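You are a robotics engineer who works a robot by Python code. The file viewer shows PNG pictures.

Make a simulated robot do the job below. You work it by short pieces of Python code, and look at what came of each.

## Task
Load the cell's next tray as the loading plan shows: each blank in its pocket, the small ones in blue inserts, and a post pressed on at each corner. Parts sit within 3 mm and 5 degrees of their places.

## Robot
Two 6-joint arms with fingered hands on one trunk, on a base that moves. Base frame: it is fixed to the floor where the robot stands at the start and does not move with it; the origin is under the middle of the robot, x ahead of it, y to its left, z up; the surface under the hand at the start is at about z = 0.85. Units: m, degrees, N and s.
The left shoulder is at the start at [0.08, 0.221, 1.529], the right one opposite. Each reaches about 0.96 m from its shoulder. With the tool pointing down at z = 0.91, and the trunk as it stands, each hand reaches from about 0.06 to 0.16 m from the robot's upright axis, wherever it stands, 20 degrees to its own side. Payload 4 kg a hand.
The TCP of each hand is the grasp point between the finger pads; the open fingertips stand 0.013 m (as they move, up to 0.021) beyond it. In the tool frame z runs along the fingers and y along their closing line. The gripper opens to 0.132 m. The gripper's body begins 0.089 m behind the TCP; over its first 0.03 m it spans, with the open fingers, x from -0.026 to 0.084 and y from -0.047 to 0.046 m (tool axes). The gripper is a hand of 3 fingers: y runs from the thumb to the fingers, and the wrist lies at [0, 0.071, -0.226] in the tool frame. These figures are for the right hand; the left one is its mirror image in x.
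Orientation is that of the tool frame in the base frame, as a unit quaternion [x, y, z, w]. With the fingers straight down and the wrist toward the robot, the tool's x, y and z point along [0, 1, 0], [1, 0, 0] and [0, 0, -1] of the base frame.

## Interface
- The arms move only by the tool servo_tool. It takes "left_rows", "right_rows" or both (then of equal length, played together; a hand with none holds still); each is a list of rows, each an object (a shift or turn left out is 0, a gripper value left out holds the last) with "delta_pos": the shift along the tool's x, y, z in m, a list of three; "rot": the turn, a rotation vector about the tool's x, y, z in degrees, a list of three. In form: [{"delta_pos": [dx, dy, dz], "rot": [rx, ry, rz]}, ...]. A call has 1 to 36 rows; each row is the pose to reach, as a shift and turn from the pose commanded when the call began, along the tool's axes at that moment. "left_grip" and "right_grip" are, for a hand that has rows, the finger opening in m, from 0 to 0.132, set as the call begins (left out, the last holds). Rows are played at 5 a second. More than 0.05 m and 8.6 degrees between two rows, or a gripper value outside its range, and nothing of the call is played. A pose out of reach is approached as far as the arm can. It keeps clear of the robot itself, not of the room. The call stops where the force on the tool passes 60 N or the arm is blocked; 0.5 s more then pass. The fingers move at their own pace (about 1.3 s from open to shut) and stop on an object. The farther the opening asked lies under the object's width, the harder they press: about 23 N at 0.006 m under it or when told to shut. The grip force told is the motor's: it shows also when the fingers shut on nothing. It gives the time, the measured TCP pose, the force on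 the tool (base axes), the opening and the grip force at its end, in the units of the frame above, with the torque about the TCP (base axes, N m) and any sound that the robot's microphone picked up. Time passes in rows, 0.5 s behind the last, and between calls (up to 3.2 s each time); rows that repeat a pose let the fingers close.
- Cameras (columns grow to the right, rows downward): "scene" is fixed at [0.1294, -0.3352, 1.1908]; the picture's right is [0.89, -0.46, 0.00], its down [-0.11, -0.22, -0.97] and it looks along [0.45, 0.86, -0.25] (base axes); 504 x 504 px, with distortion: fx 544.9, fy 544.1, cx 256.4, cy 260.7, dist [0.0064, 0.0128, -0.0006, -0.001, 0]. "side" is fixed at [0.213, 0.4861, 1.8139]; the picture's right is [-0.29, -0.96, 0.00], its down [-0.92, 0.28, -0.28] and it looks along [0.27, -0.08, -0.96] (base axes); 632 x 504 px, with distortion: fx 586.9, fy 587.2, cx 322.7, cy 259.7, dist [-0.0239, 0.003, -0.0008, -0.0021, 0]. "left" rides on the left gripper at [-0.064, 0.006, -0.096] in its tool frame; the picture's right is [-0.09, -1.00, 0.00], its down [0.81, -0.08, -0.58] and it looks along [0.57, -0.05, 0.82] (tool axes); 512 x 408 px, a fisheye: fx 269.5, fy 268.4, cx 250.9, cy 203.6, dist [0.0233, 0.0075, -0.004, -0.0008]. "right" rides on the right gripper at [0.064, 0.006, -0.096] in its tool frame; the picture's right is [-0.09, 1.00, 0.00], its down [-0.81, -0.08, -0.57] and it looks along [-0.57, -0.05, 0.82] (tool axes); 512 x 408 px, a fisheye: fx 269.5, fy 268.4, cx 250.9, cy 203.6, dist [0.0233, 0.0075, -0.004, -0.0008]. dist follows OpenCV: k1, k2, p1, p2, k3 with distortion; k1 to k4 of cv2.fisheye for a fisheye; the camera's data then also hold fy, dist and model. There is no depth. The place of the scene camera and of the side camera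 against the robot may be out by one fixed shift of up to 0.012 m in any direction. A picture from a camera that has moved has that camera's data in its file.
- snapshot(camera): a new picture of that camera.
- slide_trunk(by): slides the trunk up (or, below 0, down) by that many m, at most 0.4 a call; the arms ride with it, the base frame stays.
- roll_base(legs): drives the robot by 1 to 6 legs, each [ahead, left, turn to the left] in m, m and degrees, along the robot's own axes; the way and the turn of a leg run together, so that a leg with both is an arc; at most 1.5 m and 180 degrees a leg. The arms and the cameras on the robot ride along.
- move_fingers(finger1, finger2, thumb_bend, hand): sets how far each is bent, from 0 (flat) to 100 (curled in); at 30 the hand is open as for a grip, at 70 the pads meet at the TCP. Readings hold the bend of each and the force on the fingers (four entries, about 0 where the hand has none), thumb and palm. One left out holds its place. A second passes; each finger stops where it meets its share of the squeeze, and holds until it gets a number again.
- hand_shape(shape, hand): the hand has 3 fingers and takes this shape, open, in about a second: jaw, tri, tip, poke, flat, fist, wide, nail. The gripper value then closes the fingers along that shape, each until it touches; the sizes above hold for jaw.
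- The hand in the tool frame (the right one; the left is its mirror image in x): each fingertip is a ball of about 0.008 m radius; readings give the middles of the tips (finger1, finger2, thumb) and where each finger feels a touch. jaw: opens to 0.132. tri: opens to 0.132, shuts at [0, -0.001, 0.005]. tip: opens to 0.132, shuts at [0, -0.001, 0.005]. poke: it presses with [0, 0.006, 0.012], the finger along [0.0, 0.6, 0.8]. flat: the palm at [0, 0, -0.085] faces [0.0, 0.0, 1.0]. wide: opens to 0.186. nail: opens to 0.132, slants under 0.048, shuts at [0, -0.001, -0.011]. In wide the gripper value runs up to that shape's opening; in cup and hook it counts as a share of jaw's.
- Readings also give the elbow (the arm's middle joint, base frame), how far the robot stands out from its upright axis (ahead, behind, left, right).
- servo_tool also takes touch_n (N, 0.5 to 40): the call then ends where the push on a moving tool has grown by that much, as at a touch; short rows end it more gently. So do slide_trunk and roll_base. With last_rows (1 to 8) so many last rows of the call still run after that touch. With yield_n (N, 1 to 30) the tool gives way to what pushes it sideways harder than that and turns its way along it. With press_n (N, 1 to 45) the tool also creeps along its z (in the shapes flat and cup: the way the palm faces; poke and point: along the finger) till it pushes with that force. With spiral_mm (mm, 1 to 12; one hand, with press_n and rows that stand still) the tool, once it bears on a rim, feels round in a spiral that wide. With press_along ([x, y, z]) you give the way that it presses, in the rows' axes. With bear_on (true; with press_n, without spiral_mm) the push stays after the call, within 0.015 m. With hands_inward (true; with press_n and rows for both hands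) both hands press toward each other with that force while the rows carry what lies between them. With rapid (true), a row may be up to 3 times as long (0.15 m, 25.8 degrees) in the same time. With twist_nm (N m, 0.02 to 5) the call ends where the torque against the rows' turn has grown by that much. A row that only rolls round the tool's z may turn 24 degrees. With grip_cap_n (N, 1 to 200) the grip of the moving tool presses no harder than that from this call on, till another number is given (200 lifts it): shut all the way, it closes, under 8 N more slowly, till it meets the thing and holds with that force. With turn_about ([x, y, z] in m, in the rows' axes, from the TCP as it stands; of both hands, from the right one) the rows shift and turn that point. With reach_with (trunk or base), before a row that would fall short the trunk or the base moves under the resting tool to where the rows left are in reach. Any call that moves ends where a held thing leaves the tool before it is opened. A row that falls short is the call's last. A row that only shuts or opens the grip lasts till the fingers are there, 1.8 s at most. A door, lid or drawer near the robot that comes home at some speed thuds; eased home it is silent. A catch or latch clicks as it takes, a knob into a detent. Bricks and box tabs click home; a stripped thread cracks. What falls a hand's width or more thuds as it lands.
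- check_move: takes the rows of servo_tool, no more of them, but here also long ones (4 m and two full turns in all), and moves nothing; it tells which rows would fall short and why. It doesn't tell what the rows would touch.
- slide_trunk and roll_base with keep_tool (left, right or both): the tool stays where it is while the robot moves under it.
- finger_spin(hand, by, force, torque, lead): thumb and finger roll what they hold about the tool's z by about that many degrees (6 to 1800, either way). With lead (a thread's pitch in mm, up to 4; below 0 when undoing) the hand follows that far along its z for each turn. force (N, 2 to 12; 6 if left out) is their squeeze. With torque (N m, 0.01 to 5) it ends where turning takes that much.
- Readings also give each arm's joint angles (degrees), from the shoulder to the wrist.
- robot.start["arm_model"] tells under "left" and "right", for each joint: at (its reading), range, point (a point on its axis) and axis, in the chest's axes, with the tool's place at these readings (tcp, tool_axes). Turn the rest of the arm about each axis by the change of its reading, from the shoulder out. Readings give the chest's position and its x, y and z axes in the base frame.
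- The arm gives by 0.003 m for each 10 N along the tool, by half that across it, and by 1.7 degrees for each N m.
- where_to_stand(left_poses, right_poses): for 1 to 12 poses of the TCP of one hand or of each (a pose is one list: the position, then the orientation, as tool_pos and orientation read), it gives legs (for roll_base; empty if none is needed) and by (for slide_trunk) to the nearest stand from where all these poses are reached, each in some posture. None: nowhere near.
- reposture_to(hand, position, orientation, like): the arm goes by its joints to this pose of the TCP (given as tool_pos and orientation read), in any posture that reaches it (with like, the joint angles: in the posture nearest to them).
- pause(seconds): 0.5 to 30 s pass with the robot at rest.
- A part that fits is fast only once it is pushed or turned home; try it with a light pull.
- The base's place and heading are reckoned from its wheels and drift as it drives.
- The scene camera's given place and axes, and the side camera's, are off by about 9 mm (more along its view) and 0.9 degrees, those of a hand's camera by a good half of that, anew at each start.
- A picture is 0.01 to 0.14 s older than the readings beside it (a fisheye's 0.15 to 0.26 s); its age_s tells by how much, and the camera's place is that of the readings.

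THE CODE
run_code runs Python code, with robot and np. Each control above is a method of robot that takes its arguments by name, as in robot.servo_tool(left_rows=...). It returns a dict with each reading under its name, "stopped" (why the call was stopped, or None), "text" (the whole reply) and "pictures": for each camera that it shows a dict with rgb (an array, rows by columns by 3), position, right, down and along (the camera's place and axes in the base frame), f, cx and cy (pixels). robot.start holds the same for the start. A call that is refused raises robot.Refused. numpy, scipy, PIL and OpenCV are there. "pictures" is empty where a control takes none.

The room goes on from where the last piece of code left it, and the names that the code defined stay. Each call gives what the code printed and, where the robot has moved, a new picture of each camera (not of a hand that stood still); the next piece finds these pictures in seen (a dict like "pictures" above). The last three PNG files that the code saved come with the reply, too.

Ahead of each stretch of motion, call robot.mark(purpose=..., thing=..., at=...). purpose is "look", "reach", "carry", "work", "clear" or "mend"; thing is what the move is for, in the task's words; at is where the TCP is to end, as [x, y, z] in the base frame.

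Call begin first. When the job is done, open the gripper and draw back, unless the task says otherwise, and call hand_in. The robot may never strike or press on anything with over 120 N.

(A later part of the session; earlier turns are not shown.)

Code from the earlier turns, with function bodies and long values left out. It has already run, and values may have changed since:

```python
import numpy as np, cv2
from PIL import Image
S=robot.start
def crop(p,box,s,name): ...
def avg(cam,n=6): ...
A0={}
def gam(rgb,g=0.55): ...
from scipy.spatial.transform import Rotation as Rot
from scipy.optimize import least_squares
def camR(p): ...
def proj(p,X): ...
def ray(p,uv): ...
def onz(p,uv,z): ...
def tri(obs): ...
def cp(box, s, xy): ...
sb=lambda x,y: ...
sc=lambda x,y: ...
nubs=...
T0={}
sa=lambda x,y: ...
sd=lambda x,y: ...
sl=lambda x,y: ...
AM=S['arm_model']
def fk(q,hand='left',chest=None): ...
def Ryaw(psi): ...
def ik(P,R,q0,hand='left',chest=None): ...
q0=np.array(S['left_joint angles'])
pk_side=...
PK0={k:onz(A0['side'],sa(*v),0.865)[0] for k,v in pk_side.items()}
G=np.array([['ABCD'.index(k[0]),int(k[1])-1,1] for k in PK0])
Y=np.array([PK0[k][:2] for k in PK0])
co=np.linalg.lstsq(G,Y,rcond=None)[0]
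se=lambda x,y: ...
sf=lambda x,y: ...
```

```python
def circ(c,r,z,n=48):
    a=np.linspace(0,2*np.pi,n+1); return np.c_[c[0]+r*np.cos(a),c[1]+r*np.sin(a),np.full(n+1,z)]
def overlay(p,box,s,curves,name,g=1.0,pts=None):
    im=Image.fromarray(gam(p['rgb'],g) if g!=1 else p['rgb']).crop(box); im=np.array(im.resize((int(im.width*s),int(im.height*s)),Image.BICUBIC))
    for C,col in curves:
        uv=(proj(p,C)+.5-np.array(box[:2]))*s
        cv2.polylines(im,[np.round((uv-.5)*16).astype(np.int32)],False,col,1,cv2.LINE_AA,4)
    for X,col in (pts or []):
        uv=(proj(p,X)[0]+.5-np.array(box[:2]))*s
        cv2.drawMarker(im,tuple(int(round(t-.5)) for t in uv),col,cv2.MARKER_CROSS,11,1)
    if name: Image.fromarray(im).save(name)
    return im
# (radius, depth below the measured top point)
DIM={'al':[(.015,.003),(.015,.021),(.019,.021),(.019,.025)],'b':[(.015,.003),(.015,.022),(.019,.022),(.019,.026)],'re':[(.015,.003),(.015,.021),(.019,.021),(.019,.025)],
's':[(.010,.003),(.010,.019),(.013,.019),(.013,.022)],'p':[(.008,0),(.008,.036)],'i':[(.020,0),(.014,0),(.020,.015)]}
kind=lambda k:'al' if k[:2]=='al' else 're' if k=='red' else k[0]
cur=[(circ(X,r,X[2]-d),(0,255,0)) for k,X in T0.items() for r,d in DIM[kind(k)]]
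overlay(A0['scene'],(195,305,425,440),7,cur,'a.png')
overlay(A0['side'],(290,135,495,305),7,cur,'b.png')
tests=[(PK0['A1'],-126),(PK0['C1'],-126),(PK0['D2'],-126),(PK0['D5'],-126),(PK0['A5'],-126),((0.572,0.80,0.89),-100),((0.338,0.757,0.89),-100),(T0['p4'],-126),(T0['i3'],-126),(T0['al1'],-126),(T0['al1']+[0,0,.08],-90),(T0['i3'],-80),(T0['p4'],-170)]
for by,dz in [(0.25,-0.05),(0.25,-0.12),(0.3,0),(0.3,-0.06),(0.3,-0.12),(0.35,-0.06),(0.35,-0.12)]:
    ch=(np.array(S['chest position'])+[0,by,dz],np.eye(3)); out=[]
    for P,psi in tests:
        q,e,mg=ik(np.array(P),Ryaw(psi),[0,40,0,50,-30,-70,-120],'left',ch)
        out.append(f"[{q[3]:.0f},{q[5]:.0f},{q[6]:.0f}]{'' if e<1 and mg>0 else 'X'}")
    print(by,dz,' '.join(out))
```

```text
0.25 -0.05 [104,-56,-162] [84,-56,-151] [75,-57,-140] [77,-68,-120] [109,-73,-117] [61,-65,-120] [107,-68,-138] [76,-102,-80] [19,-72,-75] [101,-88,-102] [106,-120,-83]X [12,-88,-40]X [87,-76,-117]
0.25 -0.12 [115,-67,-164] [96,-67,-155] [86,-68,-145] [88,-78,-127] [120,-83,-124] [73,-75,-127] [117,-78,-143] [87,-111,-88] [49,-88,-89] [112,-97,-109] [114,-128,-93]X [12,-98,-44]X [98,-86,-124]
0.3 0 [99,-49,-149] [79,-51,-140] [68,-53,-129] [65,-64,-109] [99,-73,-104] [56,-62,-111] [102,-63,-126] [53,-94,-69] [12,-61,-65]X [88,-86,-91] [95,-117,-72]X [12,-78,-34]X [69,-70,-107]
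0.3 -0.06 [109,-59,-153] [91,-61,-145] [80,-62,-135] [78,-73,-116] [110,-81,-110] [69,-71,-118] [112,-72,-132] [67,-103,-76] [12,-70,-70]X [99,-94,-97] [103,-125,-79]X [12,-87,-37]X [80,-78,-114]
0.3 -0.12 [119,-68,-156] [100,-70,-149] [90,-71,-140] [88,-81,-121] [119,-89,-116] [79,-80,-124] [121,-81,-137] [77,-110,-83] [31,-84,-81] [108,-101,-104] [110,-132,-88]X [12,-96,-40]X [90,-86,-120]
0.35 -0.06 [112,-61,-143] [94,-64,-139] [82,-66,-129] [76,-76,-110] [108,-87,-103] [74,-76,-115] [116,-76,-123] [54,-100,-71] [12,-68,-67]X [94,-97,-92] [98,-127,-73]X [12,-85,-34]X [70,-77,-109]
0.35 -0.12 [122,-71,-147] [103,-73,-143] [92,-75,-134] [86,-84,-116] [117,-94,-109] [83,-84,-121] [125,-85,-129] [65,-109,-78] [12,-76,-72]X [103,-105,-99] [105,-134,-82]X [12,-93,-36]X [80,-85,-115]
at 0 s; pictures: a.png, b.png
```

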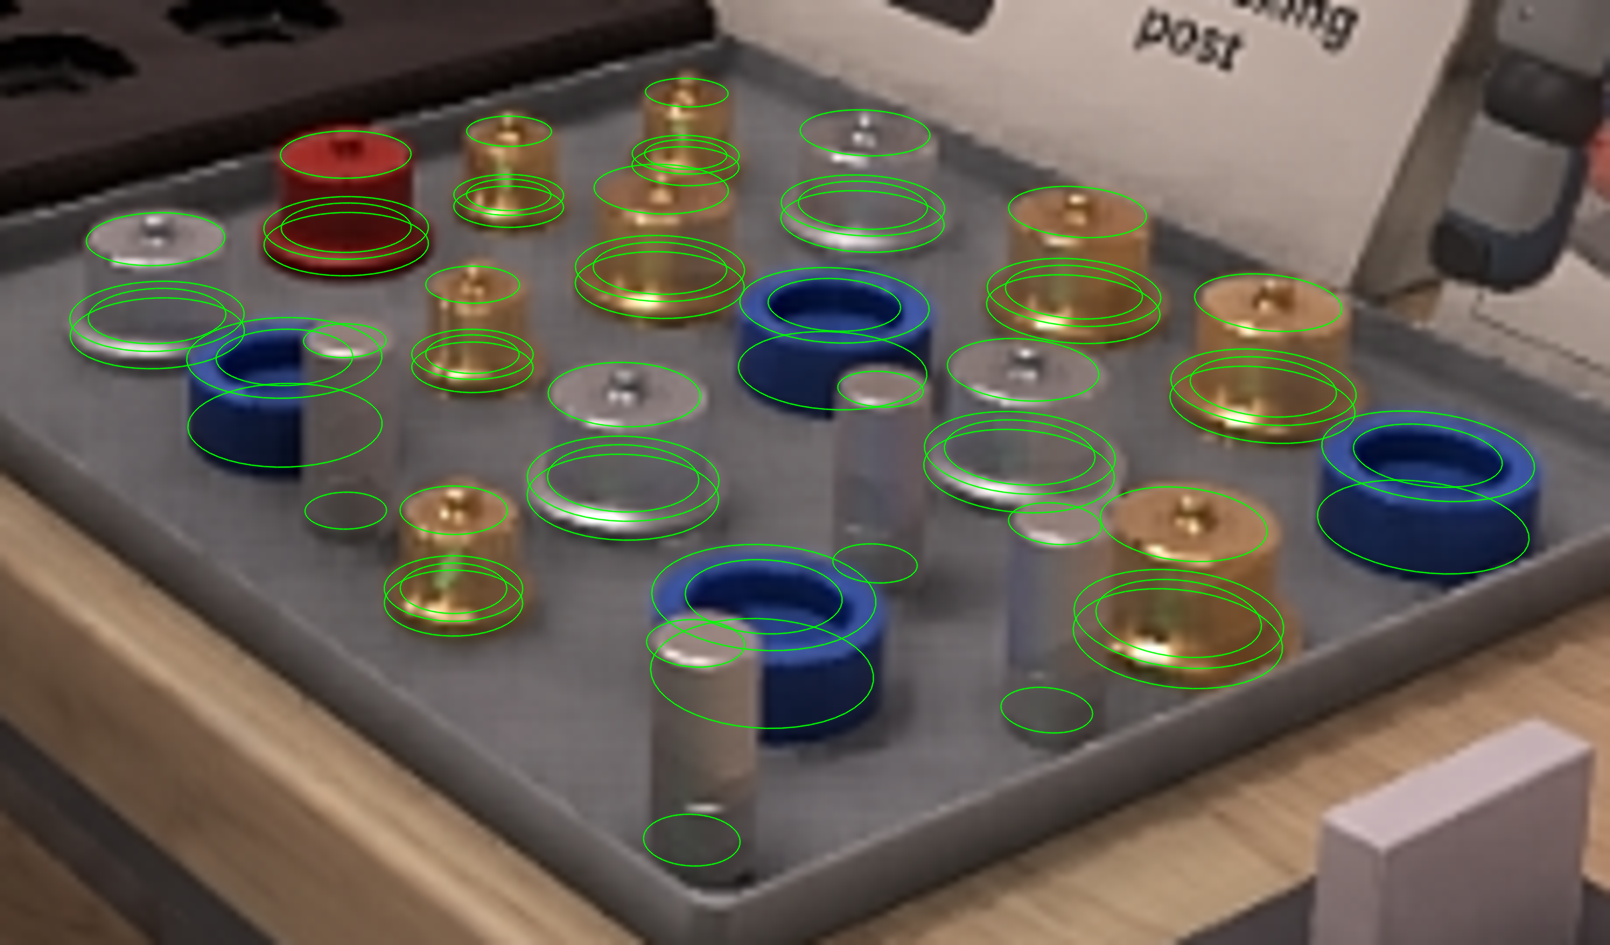

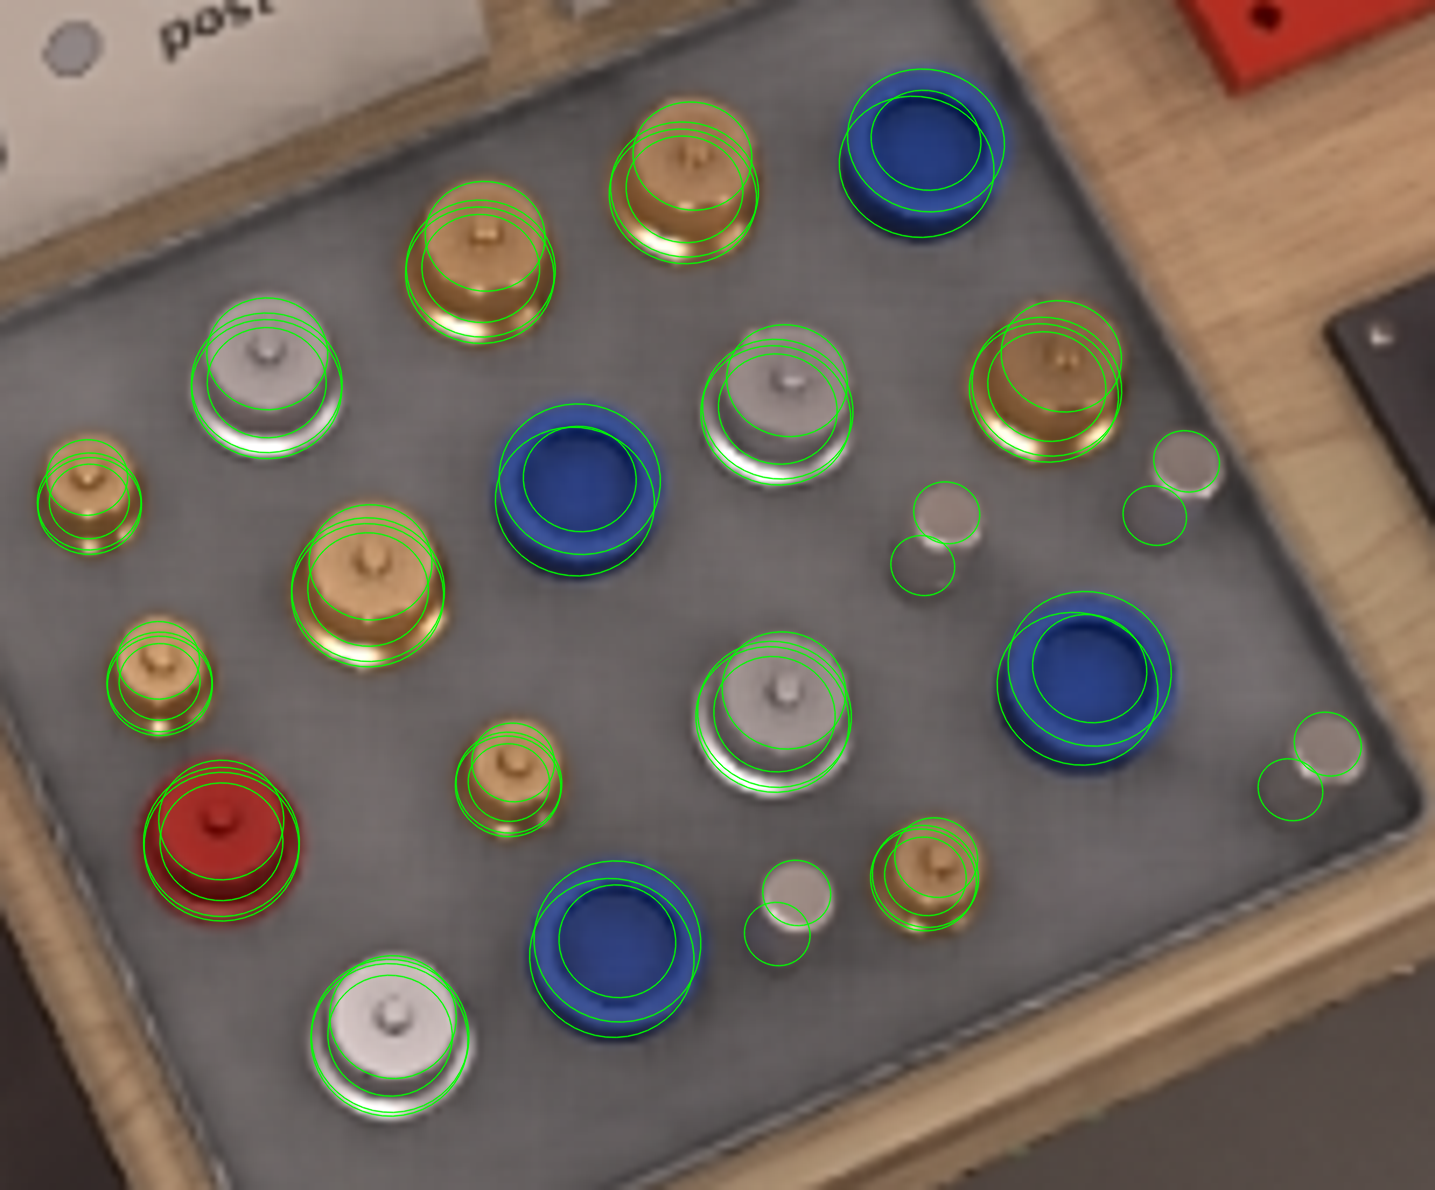

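```python
def rectify(p,c,z,hw,hh,res,yaw=8.0,g=0.55):
    # top view: up = tray's depth direction, right = to the robot's right
    a=np.radians(yaw); ex=np.array([np.cos(a),np.sin(a),0]); ey=np.array([np.sin(a),-np.cos(a),0])
    u=np.arange(-hw,hw+1e-9,res); v=np.arange(hh,-hh-1e-9,-res); U,V=np.meshgrid(u,v)
    X=np.array([c[0],c[1],z])+U[...,None]*ey+V[...,None]*ex
    uv=proj(p,X.reshape(-1,3)).reshape(U.shape+(2,)).astype(np.float32)
    return cv2.remap(gam(p['rgb'],g) if g!=1 else p['rgb'],uv[...,0],uv[...,1],cv2.INTER_CUBIC)
Image.fromarray(rectify(A0['left'],(0.40,0.70),0.865,0.085,0.085,0.00015)).save('a.png')
Image.fromarray(rectify(A0['side'],PK0['A3']+[0.03,0,0],0.865,0.085,0.07,0.00015)).save('b.png')
crop(gam(A0['scene']['rgb'],0.4),(130,295,230,350),14,'c.png')
```

```text
at 0 s; pictures: a.png, b.png, c.png
```

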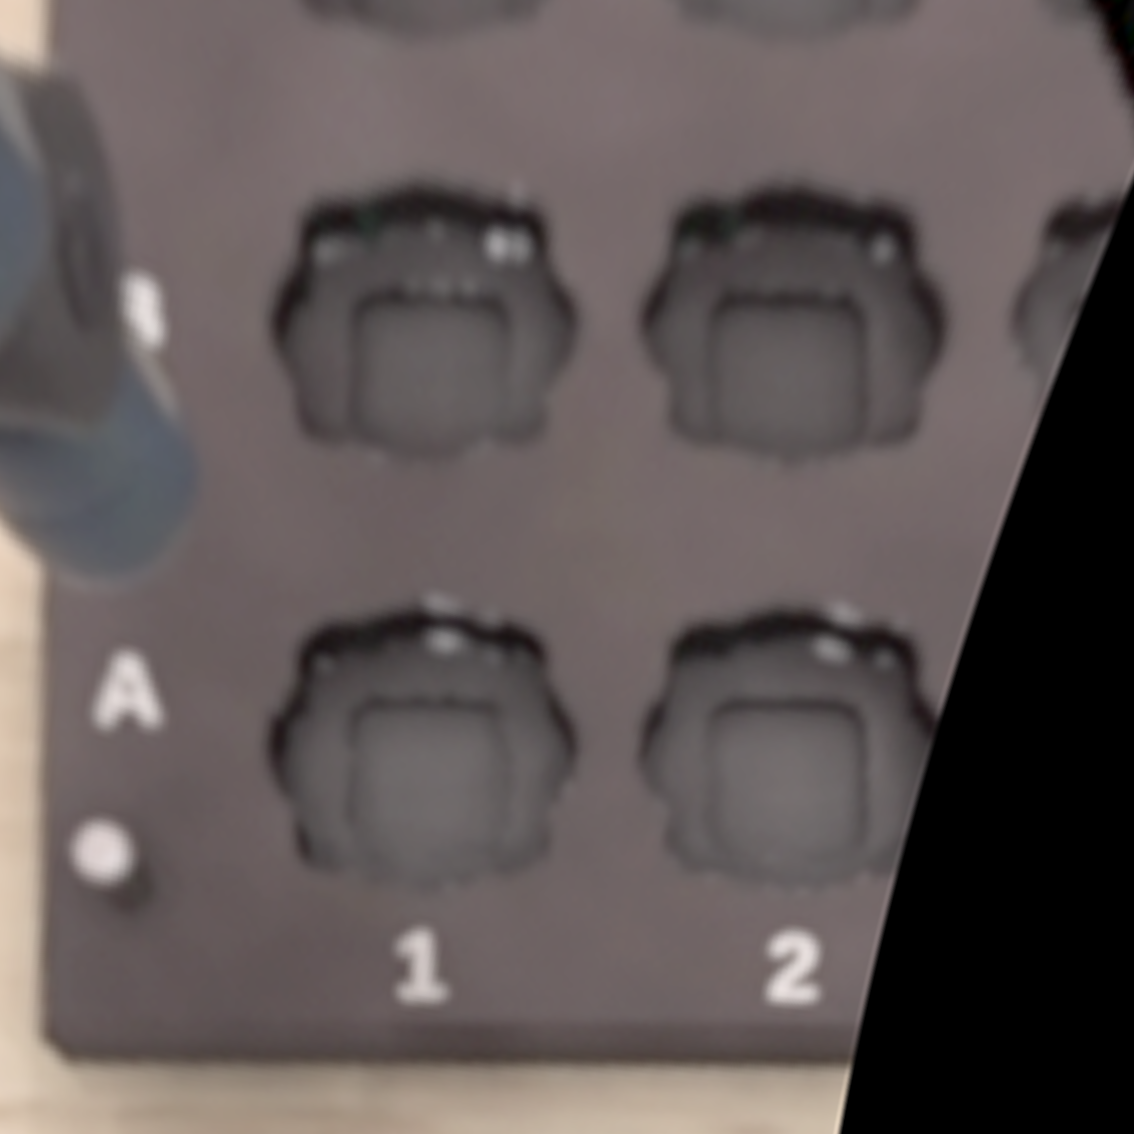

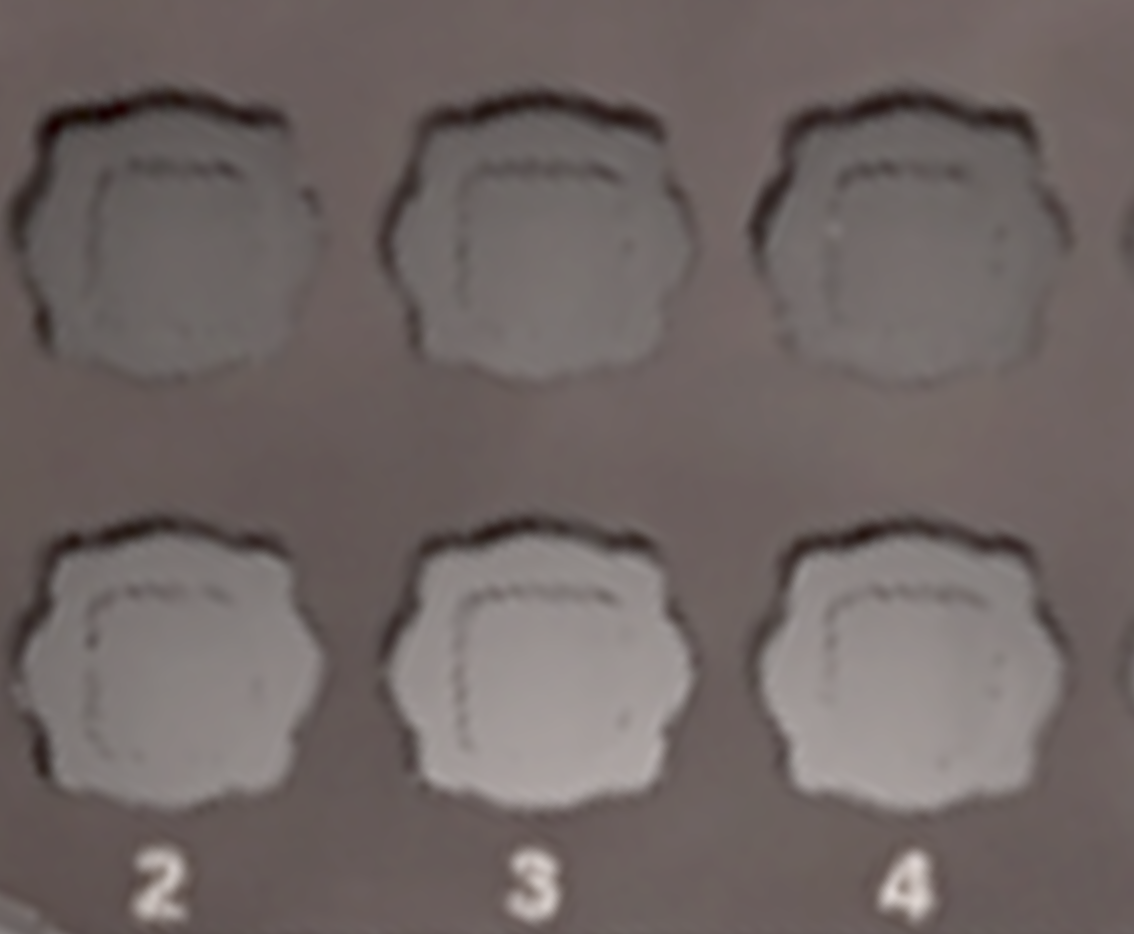

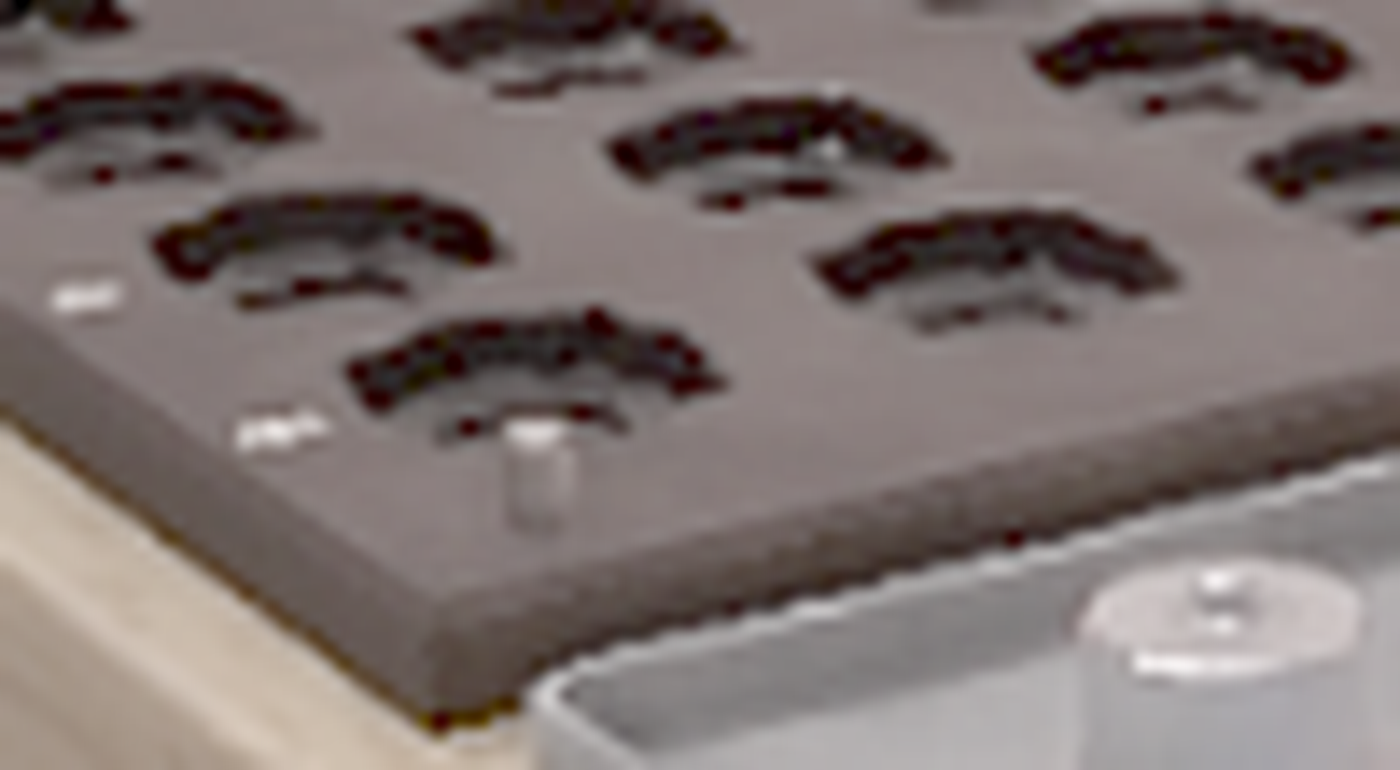

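```python
Z0=0.850
SOL={'al':[(.016,.022),(.020,.004)],'re':[(.016,.022),(.020,.004)],'b':[(.016,.023),(.020,.004)],'s':[(.011,.020),(.014,.004)],'i':[(.0208,.017)],'p':[(.009,.040)]}
GH={'al':.016,'re':.016,'b':.016,'s':.015,'i':.012,'p':.028}
def finger_pts(c,psi,r,hz,extra=0.005,lean=20):
    R=Ryaw(psi); out=[]
    yf=np.sqrt((r+.008)**2-.012**2)+extra; yt=r+.008+extra
    for x,y,s in ((.012,yf,1),(-.012,yf,1),(0,-yt,-1)):
        for t in np.arange(0,0.05,0.005):
            p=R@np.array([x,y+s*t*np.tan(np.radians(lean)),-t]); out.append(np.r_[c[0]+p[0],c[1]+p[1],hz+p[2],.008+t*.05])
    return np.array(out)
def clear_cyl(F,c,r,ztop):
    dr=np.hypot(F[:,0]-c[0],F[:,1]-c[1])-r; dz=F[:,2]-ztop
    d=np.where((dr>0)&(dz>0),np.hypot(dr,dz),np.maximum(dr,dz)); return (d-F[:,3]).min()
def pick_clear(k,psi,present,POS):
    F=finger_pts(POS[k],psi,SOL[kind(k)][0][0],Z0+GH[kind(k)])
    return min([clear_cyl(F,POS[j],r,Z0+h) for j in present if j!=k for r,h in SOL[kind(j)]]+[0.05])
psis=list(range(-180,-29,10)); print('    ',' '.join(f'{p:4d}' for p in psis))
for k in T0: print(f'{k:4s}',' '.join(f'{pick_clear(k,p,T0,T0)*1000:4.0f}' for p in psis))
def window(P,by,dz,bx=0):
    ch=(np.array(S['chest position'])+[bx,by,dz],np.eye(3)); ok=[]; q=[0,40,0,50,-30,-70,-120]
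    for psi in range(-180,-29,10):
        q_,e,mg=ik(np.array(P),Ryaw(psi),[0,40,0,50,-30,-70,psi],'left',ch)
        if e<1 and mg>4 and q_[3]>30: ok.append(psi)
    return (min(ok),max(ok)) if ok else None
W={'A1':PK0['A1']+[0,0,.02],'A1up':PK0['A1']+[0,0,.08],'A5up':PK0['A5']+[0,0,.08],'D2':PK0['D2']+[0,0,.02],'pinD1':(0.572,0.80,0.90),'p4up':T0['p4']+[0,0,.07],'i3':T0['i3']+[0,0,.01],'al1up':T0['al1']+[0,0,.08]}
for by,dz in [(0.15,0),(0.15,-0.06),(0.2,0),(0.2,-0.05),(0.24,0),(0.24,-0.05)]:
    print(by,dz,{k:window(P,by,dz) for k,P in W.items()})
```

```text
-180 -170 -160 -150 -140 -130 -120 -110 -100  -90  -80  -70  -60  -50  -40  -30
al1    12    8    7    7    7    3    1   -0    1    3    2    0   -0    1    4    8
red    -5   -5   -2    2    8    8   10   13   17   21   19   14    9    4   -0   -4
s1     -1   -2   -4   -5   -4   -2    1    5    7    8   10    7    6    6    7    2
s2     10    9    7    6    7    9    7    5    4    5    6    8    6    4    4    6
al2     6    8    5    4    6    8   11    9    7    7    5    4    5    8    9   12
b1      5    4    5    9    9    5    2    0    0    2    4    1   -0    0    2    6
s3     -1    2    0   -2   -2   -2   -0    3    6   10   14   17   17   16   11    7
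b2     11   10    8    8    9    7    4    2    2    4    5    2    2    3    6   10
b3     12   11    9    8    5    3    3    4    4    1    1    3    5    8   12   17
al3    -1   -1    2    1   -1   -0    3    4    1   -1   -2   -1    2    6   11   10
al4     0    2    6    7    5    5    7   10    6    2    1    2    5    2    1    2
s4      7    4    3    3    5    8    4   -2   -7   -9   -9   -7   -1    5   10    9
b4    -10   -8   -4   -8  -10   -8   -2    4    9   13   12    7    3    2    4    9
p1     11   13   10    7    5    3    3    3    3    3    3    3    4    3    4    5
p2      5    6    7    9    8    6    5    5    6    7    9   11   11   12   13   12
p3      1   -1   -1   -0    1    3    7   10   14   14   11    8    7    5    3    1
p4     19   16   13   12   11   10   11   13   15   18   21   25   27   24   21   18
i1     -3   -6   -5   -0   -2   -8  -15  -14   -7  -12  -17  -10   -4    2    8    3
i2      3    3    6   11   10    6    0   -3   -5   -3   -4   -4   -4   -2    3    6
i3      7    9    7    6    8   10    4   -0   -2   -0    3    9   14   15   16   18
i4      8    0   -7  -12   -9   -3   -4   -3    3    8    1   -6   -9   -7   -5   -9
0.15 0 {'A1': (-120, -30), 'A1up': (-120, -30), 'A5up': (-140, -60), 'D2': (-130, -70), 'pinD1': (-130, -130), 'p4up': (-180, -120), 'i3': (-180, -120), 'al1up': (-170, -80)}
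0.15 -0.06 {'A1': (-120, -30), 'A1up': (-110, -40), 'A5up': (-140, -70), 'D2': (-130, -40), 'pinD1': (-130, -80), 'p4up': (-180, -130), 'i3': (-180, -80), 'al1up': (-160, -100)}
0.2 0 {'A1': (-120, -30), 'A1up': (-120, -30), 'A5up': (-150, -70), 'D2': (-140, -60), 'pinD1': (-130, -90), 'p4up': (-180, -120), 'i3': (-180, -140), 'al1up': (-170, -90)}
0.2 -0.05 {'A1': (-120, -30), 'A1up': (-120, -40), 'A5up': (-150, -80), 'D2': (-140, -30), 'pinD1': (-130, -60), 'p4up': (-180, -130), 'i3': (-180, -110), 'al1up': (-170, -100)}
0.24 0 {'A1': (-120, -30), 'A1up': (-120, -40), 'A5up': (-160, -80), 'D2': (-140, -40), 'pinD1': (-130, -70), 'p4up': (-180, -120), 'i3': (-180, -160), 'al1up': (-180, -100)}
0.24 -0.05 {'A1': (-120, -40), 'A1up': (-120, -50), 'A5up': (-160, -90), 'D2': (-140, -30), 'pinD1': (-130, -50), 'p4up': (-180, -130), 'i3': (-180, -130), 'al1up': (-180, -110)}
at 0 s; pictures: none, as the robot has not moved
```

```python
from scipy.spatial.transform import Slerp
LAST=dict(S)
def pose(hand='left',r=None):
    r=r or LAST
    return np.array(r[hand+'_tool_pos'],float),Rot.from_quat(r[hand+'_orientation']).as_matrix()
def torows(poses,hand='left',base=None):
    P,R=base or pose(hand)
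    return [{'delta_pos':[float(v) for v in R.T@(np.array(p)-P)],'rot':[float(v) for v in np.degrees(Rot.from_matrix(R.T@r).as_rotvec())]} for p,r in poses]
def ease(n):
    t=np.arange(1,n+1)/n; return 0.5*t+0.5*(3*t*t-2*t**3)
qa=np.array(S['right_joint angles'])
for qb in ([20,45,0,50,0,-112,0],[20,42,0,52,0,-112,0],[18,46,0,46,0,-113,0]):
    p,r,pts=fk(qb,'right'); print(qb,p,r[:,2],'elbow',pts[3],'wrist',pts[5])
qb=np.array([20,42,0,52,0,-112,0.])
p0,r0,_=fk(qa,'right'); Pm,Rm=pose('right')
n=14
rp=[]
for s in ease(n):
    q=qa+(qb-qa)*s; q[3]=qa[3]+(qb[3]-qa[3])*min(1,s*1.3); q[1]=qa[1]+(qb[1]-qa[1])*min(1,s*1.3)
    p,r,_=fk(q,'right'); rp.append((p+Pm-p0,r))
print(np.array([p for p,r in rp]))
rr=torows(rp,'right')
print(robot.check_move(right_rows=rr)['text'])
crop(A0['side']['rgb'],(330,0,632,240),4,'a.png')
```

```text
[20, 45, 0, 50, 0, -112, 0] [ 0.6978 -0.4452  1.0474] [ 0.3672 -0.1337 -0.9205] elbow [ 0.3528 -0.3198  1.2906] wrist [ 0.6762 -0.4373  1.2827]
[20, 42, 0, 52, 0, -112, 0] [ 0.6817 -0.4393  1.026 ] [ 0.352  -0.1281 -0.9272] elbow [ 0.3407 -0.3154  1.2757] wrist [ 0.6639 -0.4329  1.2617]
[18, 46, 0, 46, 0, -113, 0] [ 0.6927 -0.4194  1.0335] [ 0.3097 -0.1006 -0.9455] elbow [ 0.3601 -0.3114  1.2958] wrist [ 0.6864 -0.4173  1.2698]
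[[ 0.6003  0.0394  0.9874]
 [ 0.6172  0.0163  0.9891]
 [ 0.6358 -0.0126  0.9913]
 [ 0.6547 -0.0469  0.9943]
 [ 0.6725 -0.0859  0.9979]
 [ 0.6879 -0.1287  1.0022]
 [ 0.7    -0.1742  1.0071]
 [ 0.7083 -0.2208  1.0125]
 [ 0.7125 -0.2671  1.0181]
 [ 0.7129 -0.3115  1.0238]
 [ 0.7076 -0.352   1.0247]
 [ 0.7003 -0.3874  1.0247]
 [ 0.6926 -0.4167  1.0248]
 [ 0.6857 -0.4389  1.0248]]
every row is in reach
right fingertips at the last pose, as now bent (base frame): [[0.754, -0.453, 1.049], [0.746, -0.475, 1.049], [0.62, -0.417, 0.994]]
at 0 s; pictures: scene, side, a.png
```

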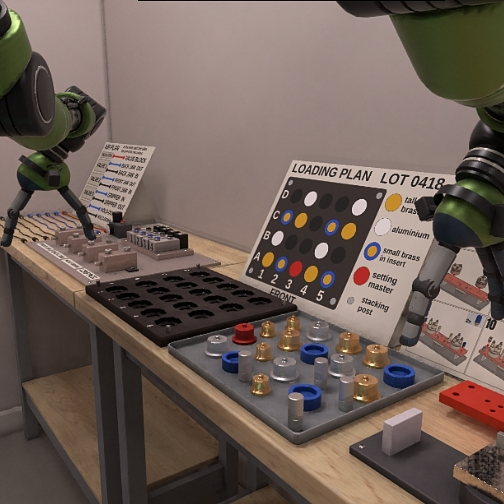

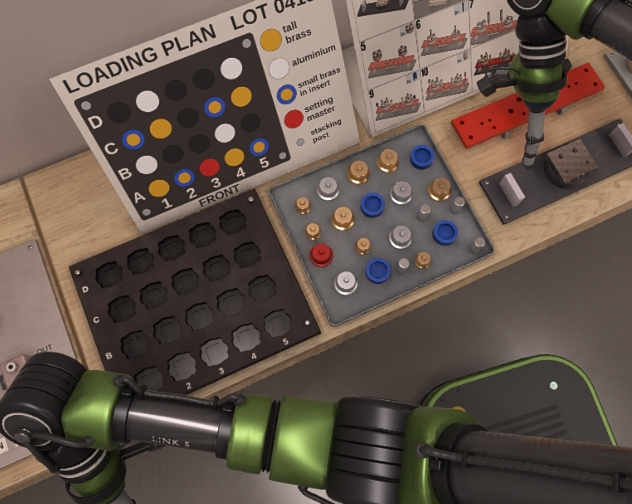

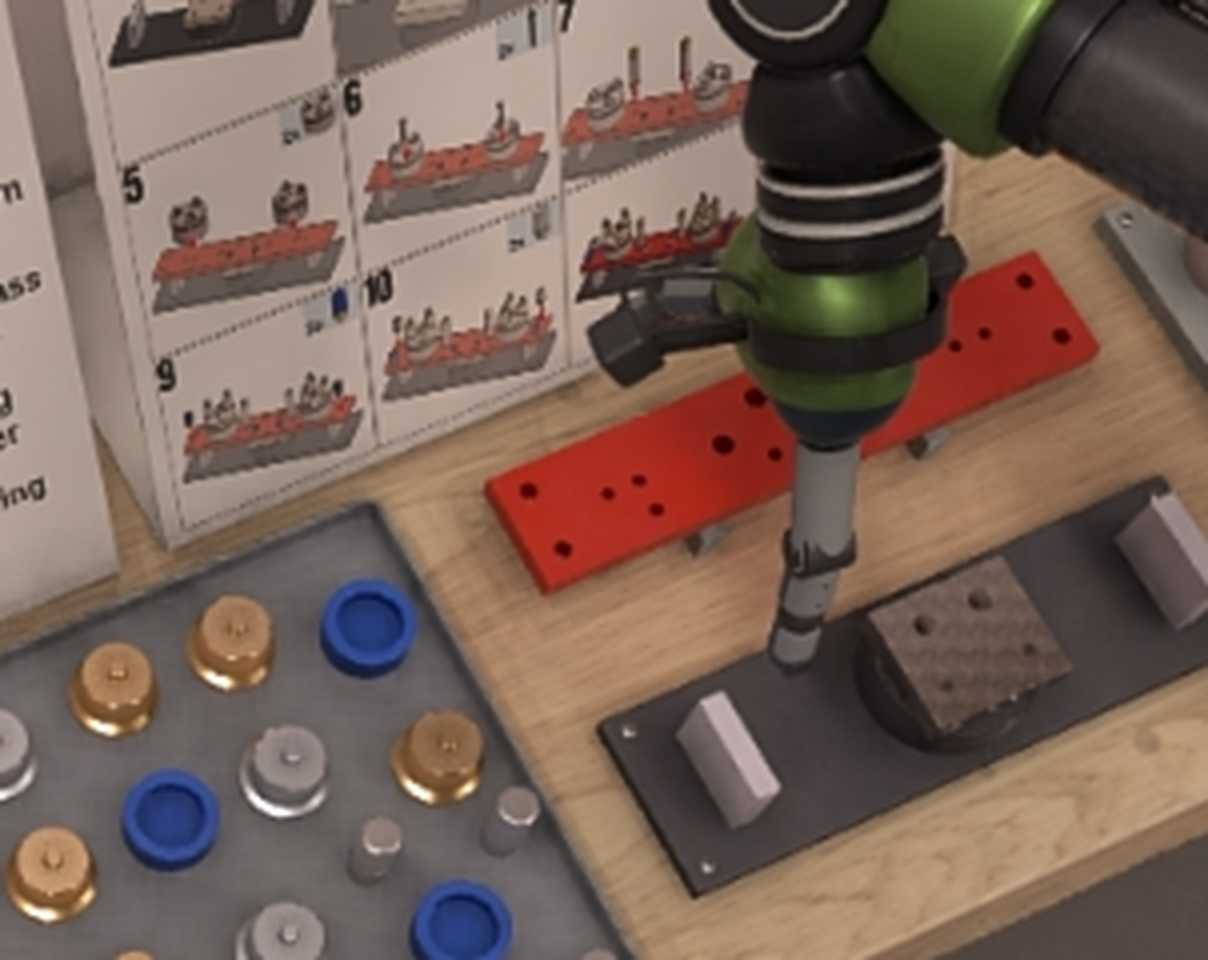

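```python
def line(P0_,R0_,P1_,R1_,n):
    sl_=Slerp([0,1],Rot.from_matrix([R0_,R1_]))
    return [(np.array(P0_)+(np.array(P1_)-np.array(P0_))*s,sl_(min(s,1)).as_matrix()) for s in ease(n)]
n=14
rr=torows(line(*pose('right'),np.array([0.675,-0.44,1.025]),rp[-1][1],n),'right')
lr=torows(line(*pose('left'),np.array([0.33,0.63,0.99]),Ryaw(-50),n),'left')
c=robot.check_move(right_rows=rr,left_rows=lr); print(c['text'])
print(ik(np.array([0.33,0.63,0.99]),Ryaw(-50),q0))
```

```text
right hand would fall short: row 1, 2, 3, 4, 5, 6, 7, 8, 9, 10, 11, 12, 13, 14 (row 1: joint 5 at its end (1 is at the shoulder); short by 0.018 m and 1.0 degrees; another posture of the arm reaches the last pose; with reach_with the robot looks for a place from which the rows are in reach)
left fingertips at the last pose, as now bent (base frame): [[0.368, 0.565, 0.987], [0.386, 0.58, 0.987], [0.281, 0.687, 0.988]]
right fingertips at the last pose, as now bent (base frame): [[0.744, -0.454, 1.05], [0.735, -0.476, 1.049], [0.609, -0.418, 0.994]]
(array([  50.0054,   12.9274,    0.    ,   90.699 ,  -39.3886,  -94.1262, -106.3487]), np.float64(7.052454243345361e-13), np.float64(20.873774755146684))
at 0 s; pictures: scene, side
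```

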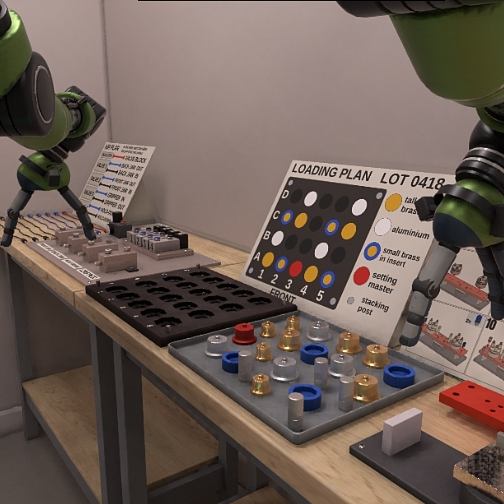

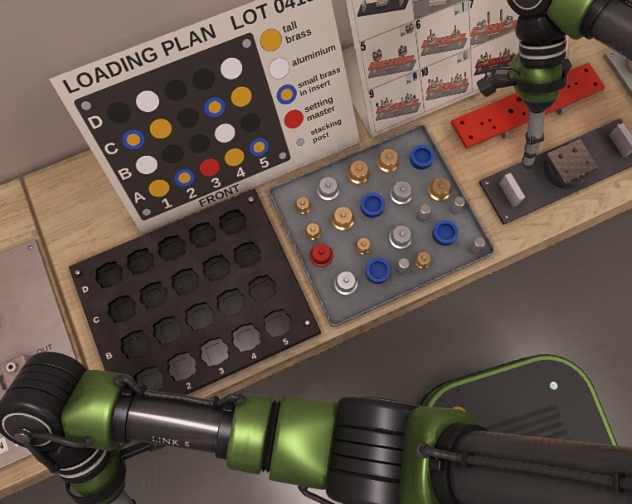

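```python
def ikq(P,R,q0,hand,chest=None): return ik(P,R,q0,hand,chest)
qb=np.array([22,31,0,68,0,-110,0.])
rp=[]
for s in ease(n):
    q=qa+(qb-qa)*s; u=min(1,s*1.15); q[3]=qa[3]+(qb[3]-qa[3])*u; q[1]=qa[1]+(qb[1]-qa[1])*min(1,s*1.6)**1.0*0.0+(qb[1]-qa[1])*u
    p,r,pts=fk(q,'right'); rp.append((p+Pm-p0,r))
    print(p.round(3),'finger',(p+r@[0,.082,.005]).round(3),'thumb',(p+r@[0,-.08,.01]).round(3))
print('elbow',pts[3])
rr=torows(rp,'right')
print(robot.check_move(right_rows=rr,left_rows=lr)['text'])
print('card right end',tri([(A0['right'],(380,268)),(A0['side'],cp((330,0),4,(945,235)))]),onz(A0['right'],[(380,268),(388,120)],0.85))
```

```text
[0.596 0.038 0.987] finger [0.678 0.037 0.984] thumb [0.516 0.039 0.975]
[0.612 0.013 0.986] finger [0.694 0.01  0.986] thumb [0.533 0.017 0.971]
[ 0.63  -0.017  0.985] finger [ 0.712 -0.023  0.988] thumb [ 0.551 -0.011  0.968]
[ 0.647 -0.053  0.985] finger [ 0.729 -0.062  0.992] thumb [ 0.57  -0.045  0.964]
[ 0.663 -0.094  0.986] finger [ 0.743 -0.105  0.997] thumb [ 0.587 -0.083  0.962]
[ 0.675 -0.139  0.988] finger [ 0.755 -0.153  1.003] thumb [ 0.601 -0.125  0.96 ]
[ 0.684 -0.186  0.991] finger [ 0.762 -0.202  1.009] thumb [ 0.612 -0.17   0.958]
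[ 0.688 -0.233  0.994] finger [ 0.764 -0.252  1.017] thumb [ 0.618 -0.215  0.958]
[ 0.687 -0.28   0.999] finger [ 0.762 -0.301  1.025] thumb [ 0.62  -0.26   0.959]
[ 0.682 -0.324  1.003] finger [ 0.755 -0.347  1.033] thumb [ 0.617 -0.303  0.961]
[ 0.675 -0.364  1.008] finger [ 0.746 -0.389  1.041] thumb [ 0.612 -0.342  0.963]
[ 0.666 -0.4    1.011] finger [ 0.736 -0.425  1.046] thumb [ 0.605 -0.376  0.964]
[ 0.658 -0.429  1.011] finger [ 0.727 -0.456  1.046] thumb [ 0.597 -0.405  0.964]
[ 0.651 -0.451  1.012] finger [ 0.719 -0.479  1.047] thumb [ 0.59  -0.427  0.964]
elbow [ 0.2877 -0.3044  1.2271]
every row is in reach
left fingertips at the last pose, as now bent (base frame): [[0.368, 0.565, 0.987], [0.386, 0.58, 0.987], [0.281, 0.687, 0.988]]
right fingertips at the last pose, as now bent (base frame): [[0.719, -0.466, 1.043], [0.71, -0.488, 1.043], [0.594, -0.428, 0.971]]
card right end (array([ 0.7318, -0.1502,  0.8646]), [array([-4.1, -0. ]), array([-1.2, -2.7])]) [[ 0.7481 -0.1699  0.85  ]
 [ 0.7146  0.0438  0.85  ]]
at 0 s; pictures: scene, side
```

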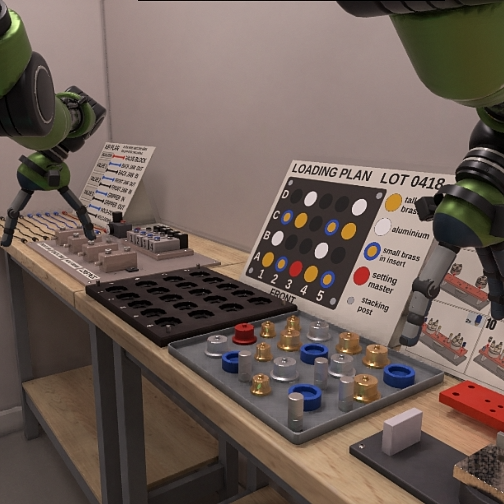

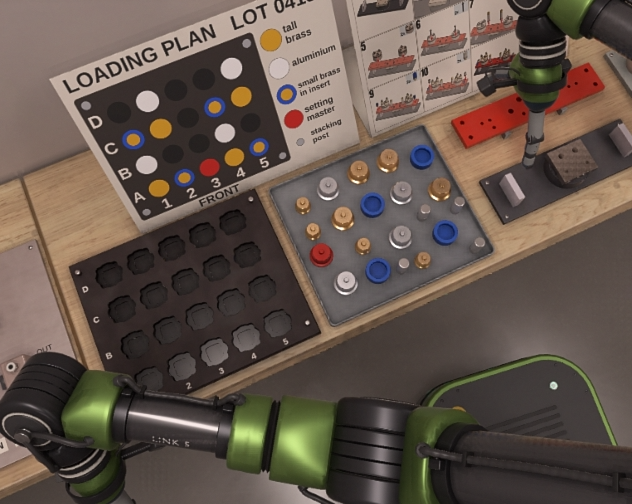

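```python
Xr,e=tri([(A0['right'],(204,238)),(A0['side'],cp((330,0),4,(922,624)))]); print('block top',Xr,e)
Xc,e=tri([(A0['right'],(485,22)),(A0['side'],cp((330,0),4,(380,288)))]); print('card pt',Xc,e)
assert Xr[2]<0.935
VIEWS=[]
def show(r,keys=('tool_pos','contact_force','moment','gripper_width','grasp_force','finger forces','joint angles')):
    R=Rot.from_quat(r['left_orientation']).as_matrix()
    psi=np.degrees(np.arctan2(R[1,1],R[0,1]))
    print('t',r.get('time'),'stopped:',r['stopped'],'| psi %.2f tilt'%psi,np.degrees(R[:2,2]).round(2),{k:r['left_'+k] for k in keys})
    extra=[l for l in r['text'].split('\n') if not (l.startswith(('left_','right_','time','trunk','robot x','stands','chest')))]
    if extra: print('   >>',' | '.join(extra))
def upd(r):
    global LAST
    LAST=r; return r
robot.mark(purpose='reach',thing='first blank on the parts tray (right hand makes room)',at=[0.33,0.63,0.99])
r=upd(robot.servo_tool(left_rows=lr,right_rows=rr,left_grip=0.06)); show(r); print(r['right_tool_pos'],r['pictures'].keys())
if r['stopped'] is None:
    robot.mark(purpose='reach',thing='stand between the tray and the parts',at=[0.33,0.83,0.99])
    r=upd(robot.roll_base(legs=[[0,0.2,0]])); print(r['text'])
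```

```text
block top [ 0.5317 -0.0407  0.8978] [array([-0.8, -1.8]), array([ 0.8, -0.8])]
card pt [0.7351 0.1429 0.9352] [array([-2.8, -2.3]), array([ 0.4, -1.3])]
t 4.2 stopped: None | psi -49.87 tilt [-0.04  0.11] {'tool_pos': [0.3309, 0.6303, 0.9917], 'contact_force': [-0.2, 0.0, -0.5], 'moment': [0.0, -0.01, 0.0], 'gripper_width': 0.0593, 'grasp_force': 0.0, 'finger forces': [0.0, 0.0, 0.0, 0.1, 0.1, 0.0], 'joint angles': [50.4, 12.7, 0.0, 91.4, -39.4, -94.3, -106.8]}
   >> left joints allow a turn about the tool's z of: [60.0, -30.0] | right joints allow a turn about the tool's z of: [170.0, -170.0]
[0.6524, -0.452, 1.0111] dict_keys([])
time: 6.8
left_tool_pos: [0.3289, 0.8267, 0.9913]
left_orientation: [0.939, 0.344, 0.0, -0.001]
left_contact_force: [0.0, -0.8, -0.3]
left_moment: [0.05, -0.03, 0.0]
left_gripper_width: 0.0593
left_grasp_force: 0.1
left_shape: jaw
left_bend: [52.0, 52.0, 52.0]
left_finger forces: [0.0, 0.0, 0.1, 0.0, 0.0, 0.0]
left_fingertips: [[-0.0113, 0.038, 0.0062], [0.0123, 0.0381, 0.0058], [0.0003, -0.0396, 0.005]]
left_joint angles: [50.5, 12.7, 0.0, 91.3, -39.3, -94.2, -106.8]
left_elbow: [0.1564, 0.5106, 1.1726]
right_tool_pos: [0.6514, -0.2548, 1.0115]
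right_orientation: [0.801, 0.543, 0.143, 0.208]
right_contact_force: [0.0, -0.4, -0.1]
right_moment: [0.01, -0.01, 0.01]
right_gripper_width: 0.1319
right_grasp_force: 0.1
right_shape: jaw
right_bend: [30.0, 30.0, 30.0]
right_finger forces: [0.0, 0.0, 0.0, 0.0, 0.1, 0.0]
right_fingertips: [[0.0117, 0.0735, 0.0051], [-0.0116, 0.0737, 0.0049], [0.0001, -0.0755, 0.0045]]
right_joint angles: [22.2, 30.3, 0.0, 69.2, 0.1, -110.3, -0.3]
right_elbow: [0.2873, -0.1095, 1.2234]
trunk travel left (down, up): [-0.782, 0.058]
robot x, y, heading: [0.0027, 0.1973, 0.0]
stands out: [0.731, 0.29, 0.692, 0.5]
chest position: [0.0038, 0.196, 1.5294]
chest axes: [[1.0, 0.0023, -0.0024], [-0.0023, 1.0, 0.0005], [0.0024, -0.0005, 1.0]]
at 7 s; pictures: scene, right, left, side
```

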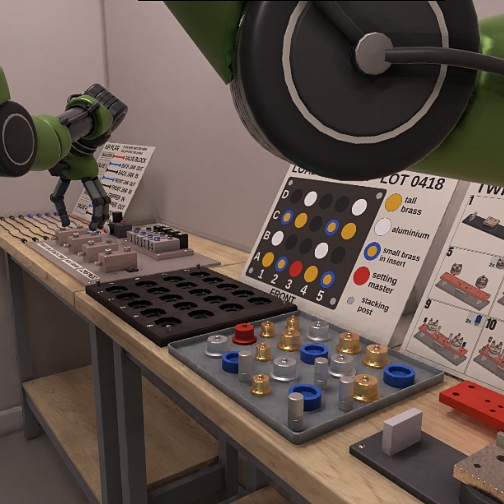

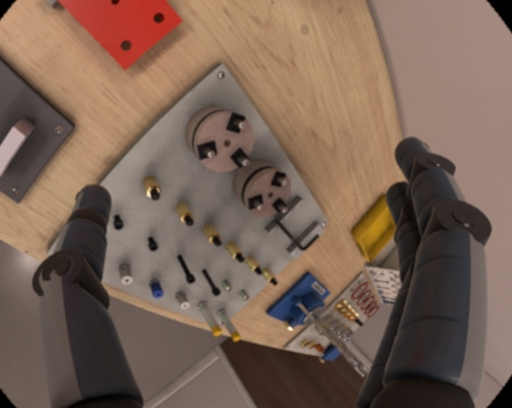

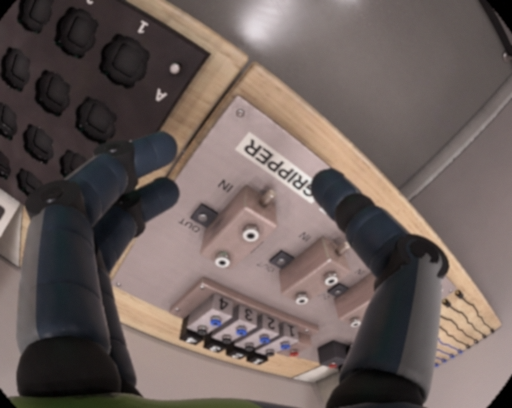

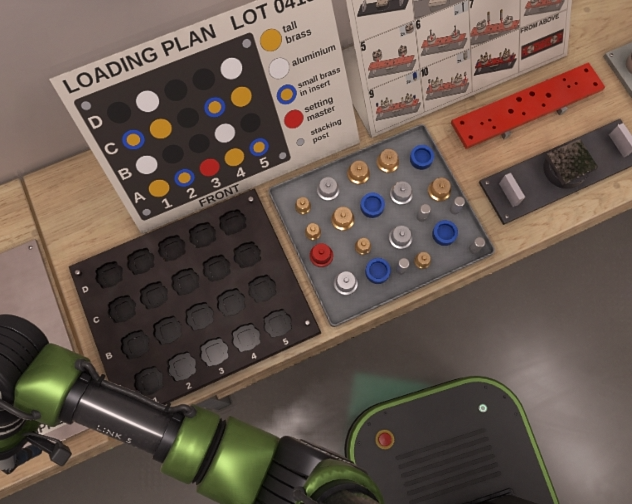

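```python
def view(tag,n=4,cams=('left',)):
    out={}
    for c in cams:
        p,r=avg(c,n); p['tag']=tag; p['cam']=c
        p['tool']=pose(); p['tips']=np.array(LAST['left_fingertips']); p['w']=LAST['left_gripper_width']
        out[c]=p; VIEWS.append(p)
    return out
V1=view('v1',6,('left','scene','side'))
P,R=pose()
tips=np.array(LAST['left_fingertips'])@R.T+P
overlay(V1['scene'],(30,130,140,240),10,[],'a.png',0.55,[(t,(255,0,0)) for t in tips])
overlay(V1['left'],(0,0,512,408),3,[],'b.png',0.6,[(t,(255,0,0)) for t in tips])
print((V1['left']['position']-P)@R, R.T@camR(V1['left']))
print((A0['left']['position']-pose('left',S)[0])@pose('left',S)[1], pose('left',S)[1].T@camR(A0['left']))
```

```text
[-0.066   0.0035 -0.0963] [[-0.0943  0.8163  0.5699]
 [-0.9955 -0.0772 -0.0541]
 [-0.0002 -0.5725  0.8199]]
[-0.0642  0.0062 -0.0965] [[-0.0918  0.8159  0.5709]
 [-0.9958 -0.0739 -0.0545]
 [-0.0023 -0.5735  0.8192]]
at 7 s; pictures: a.png, b.png
```

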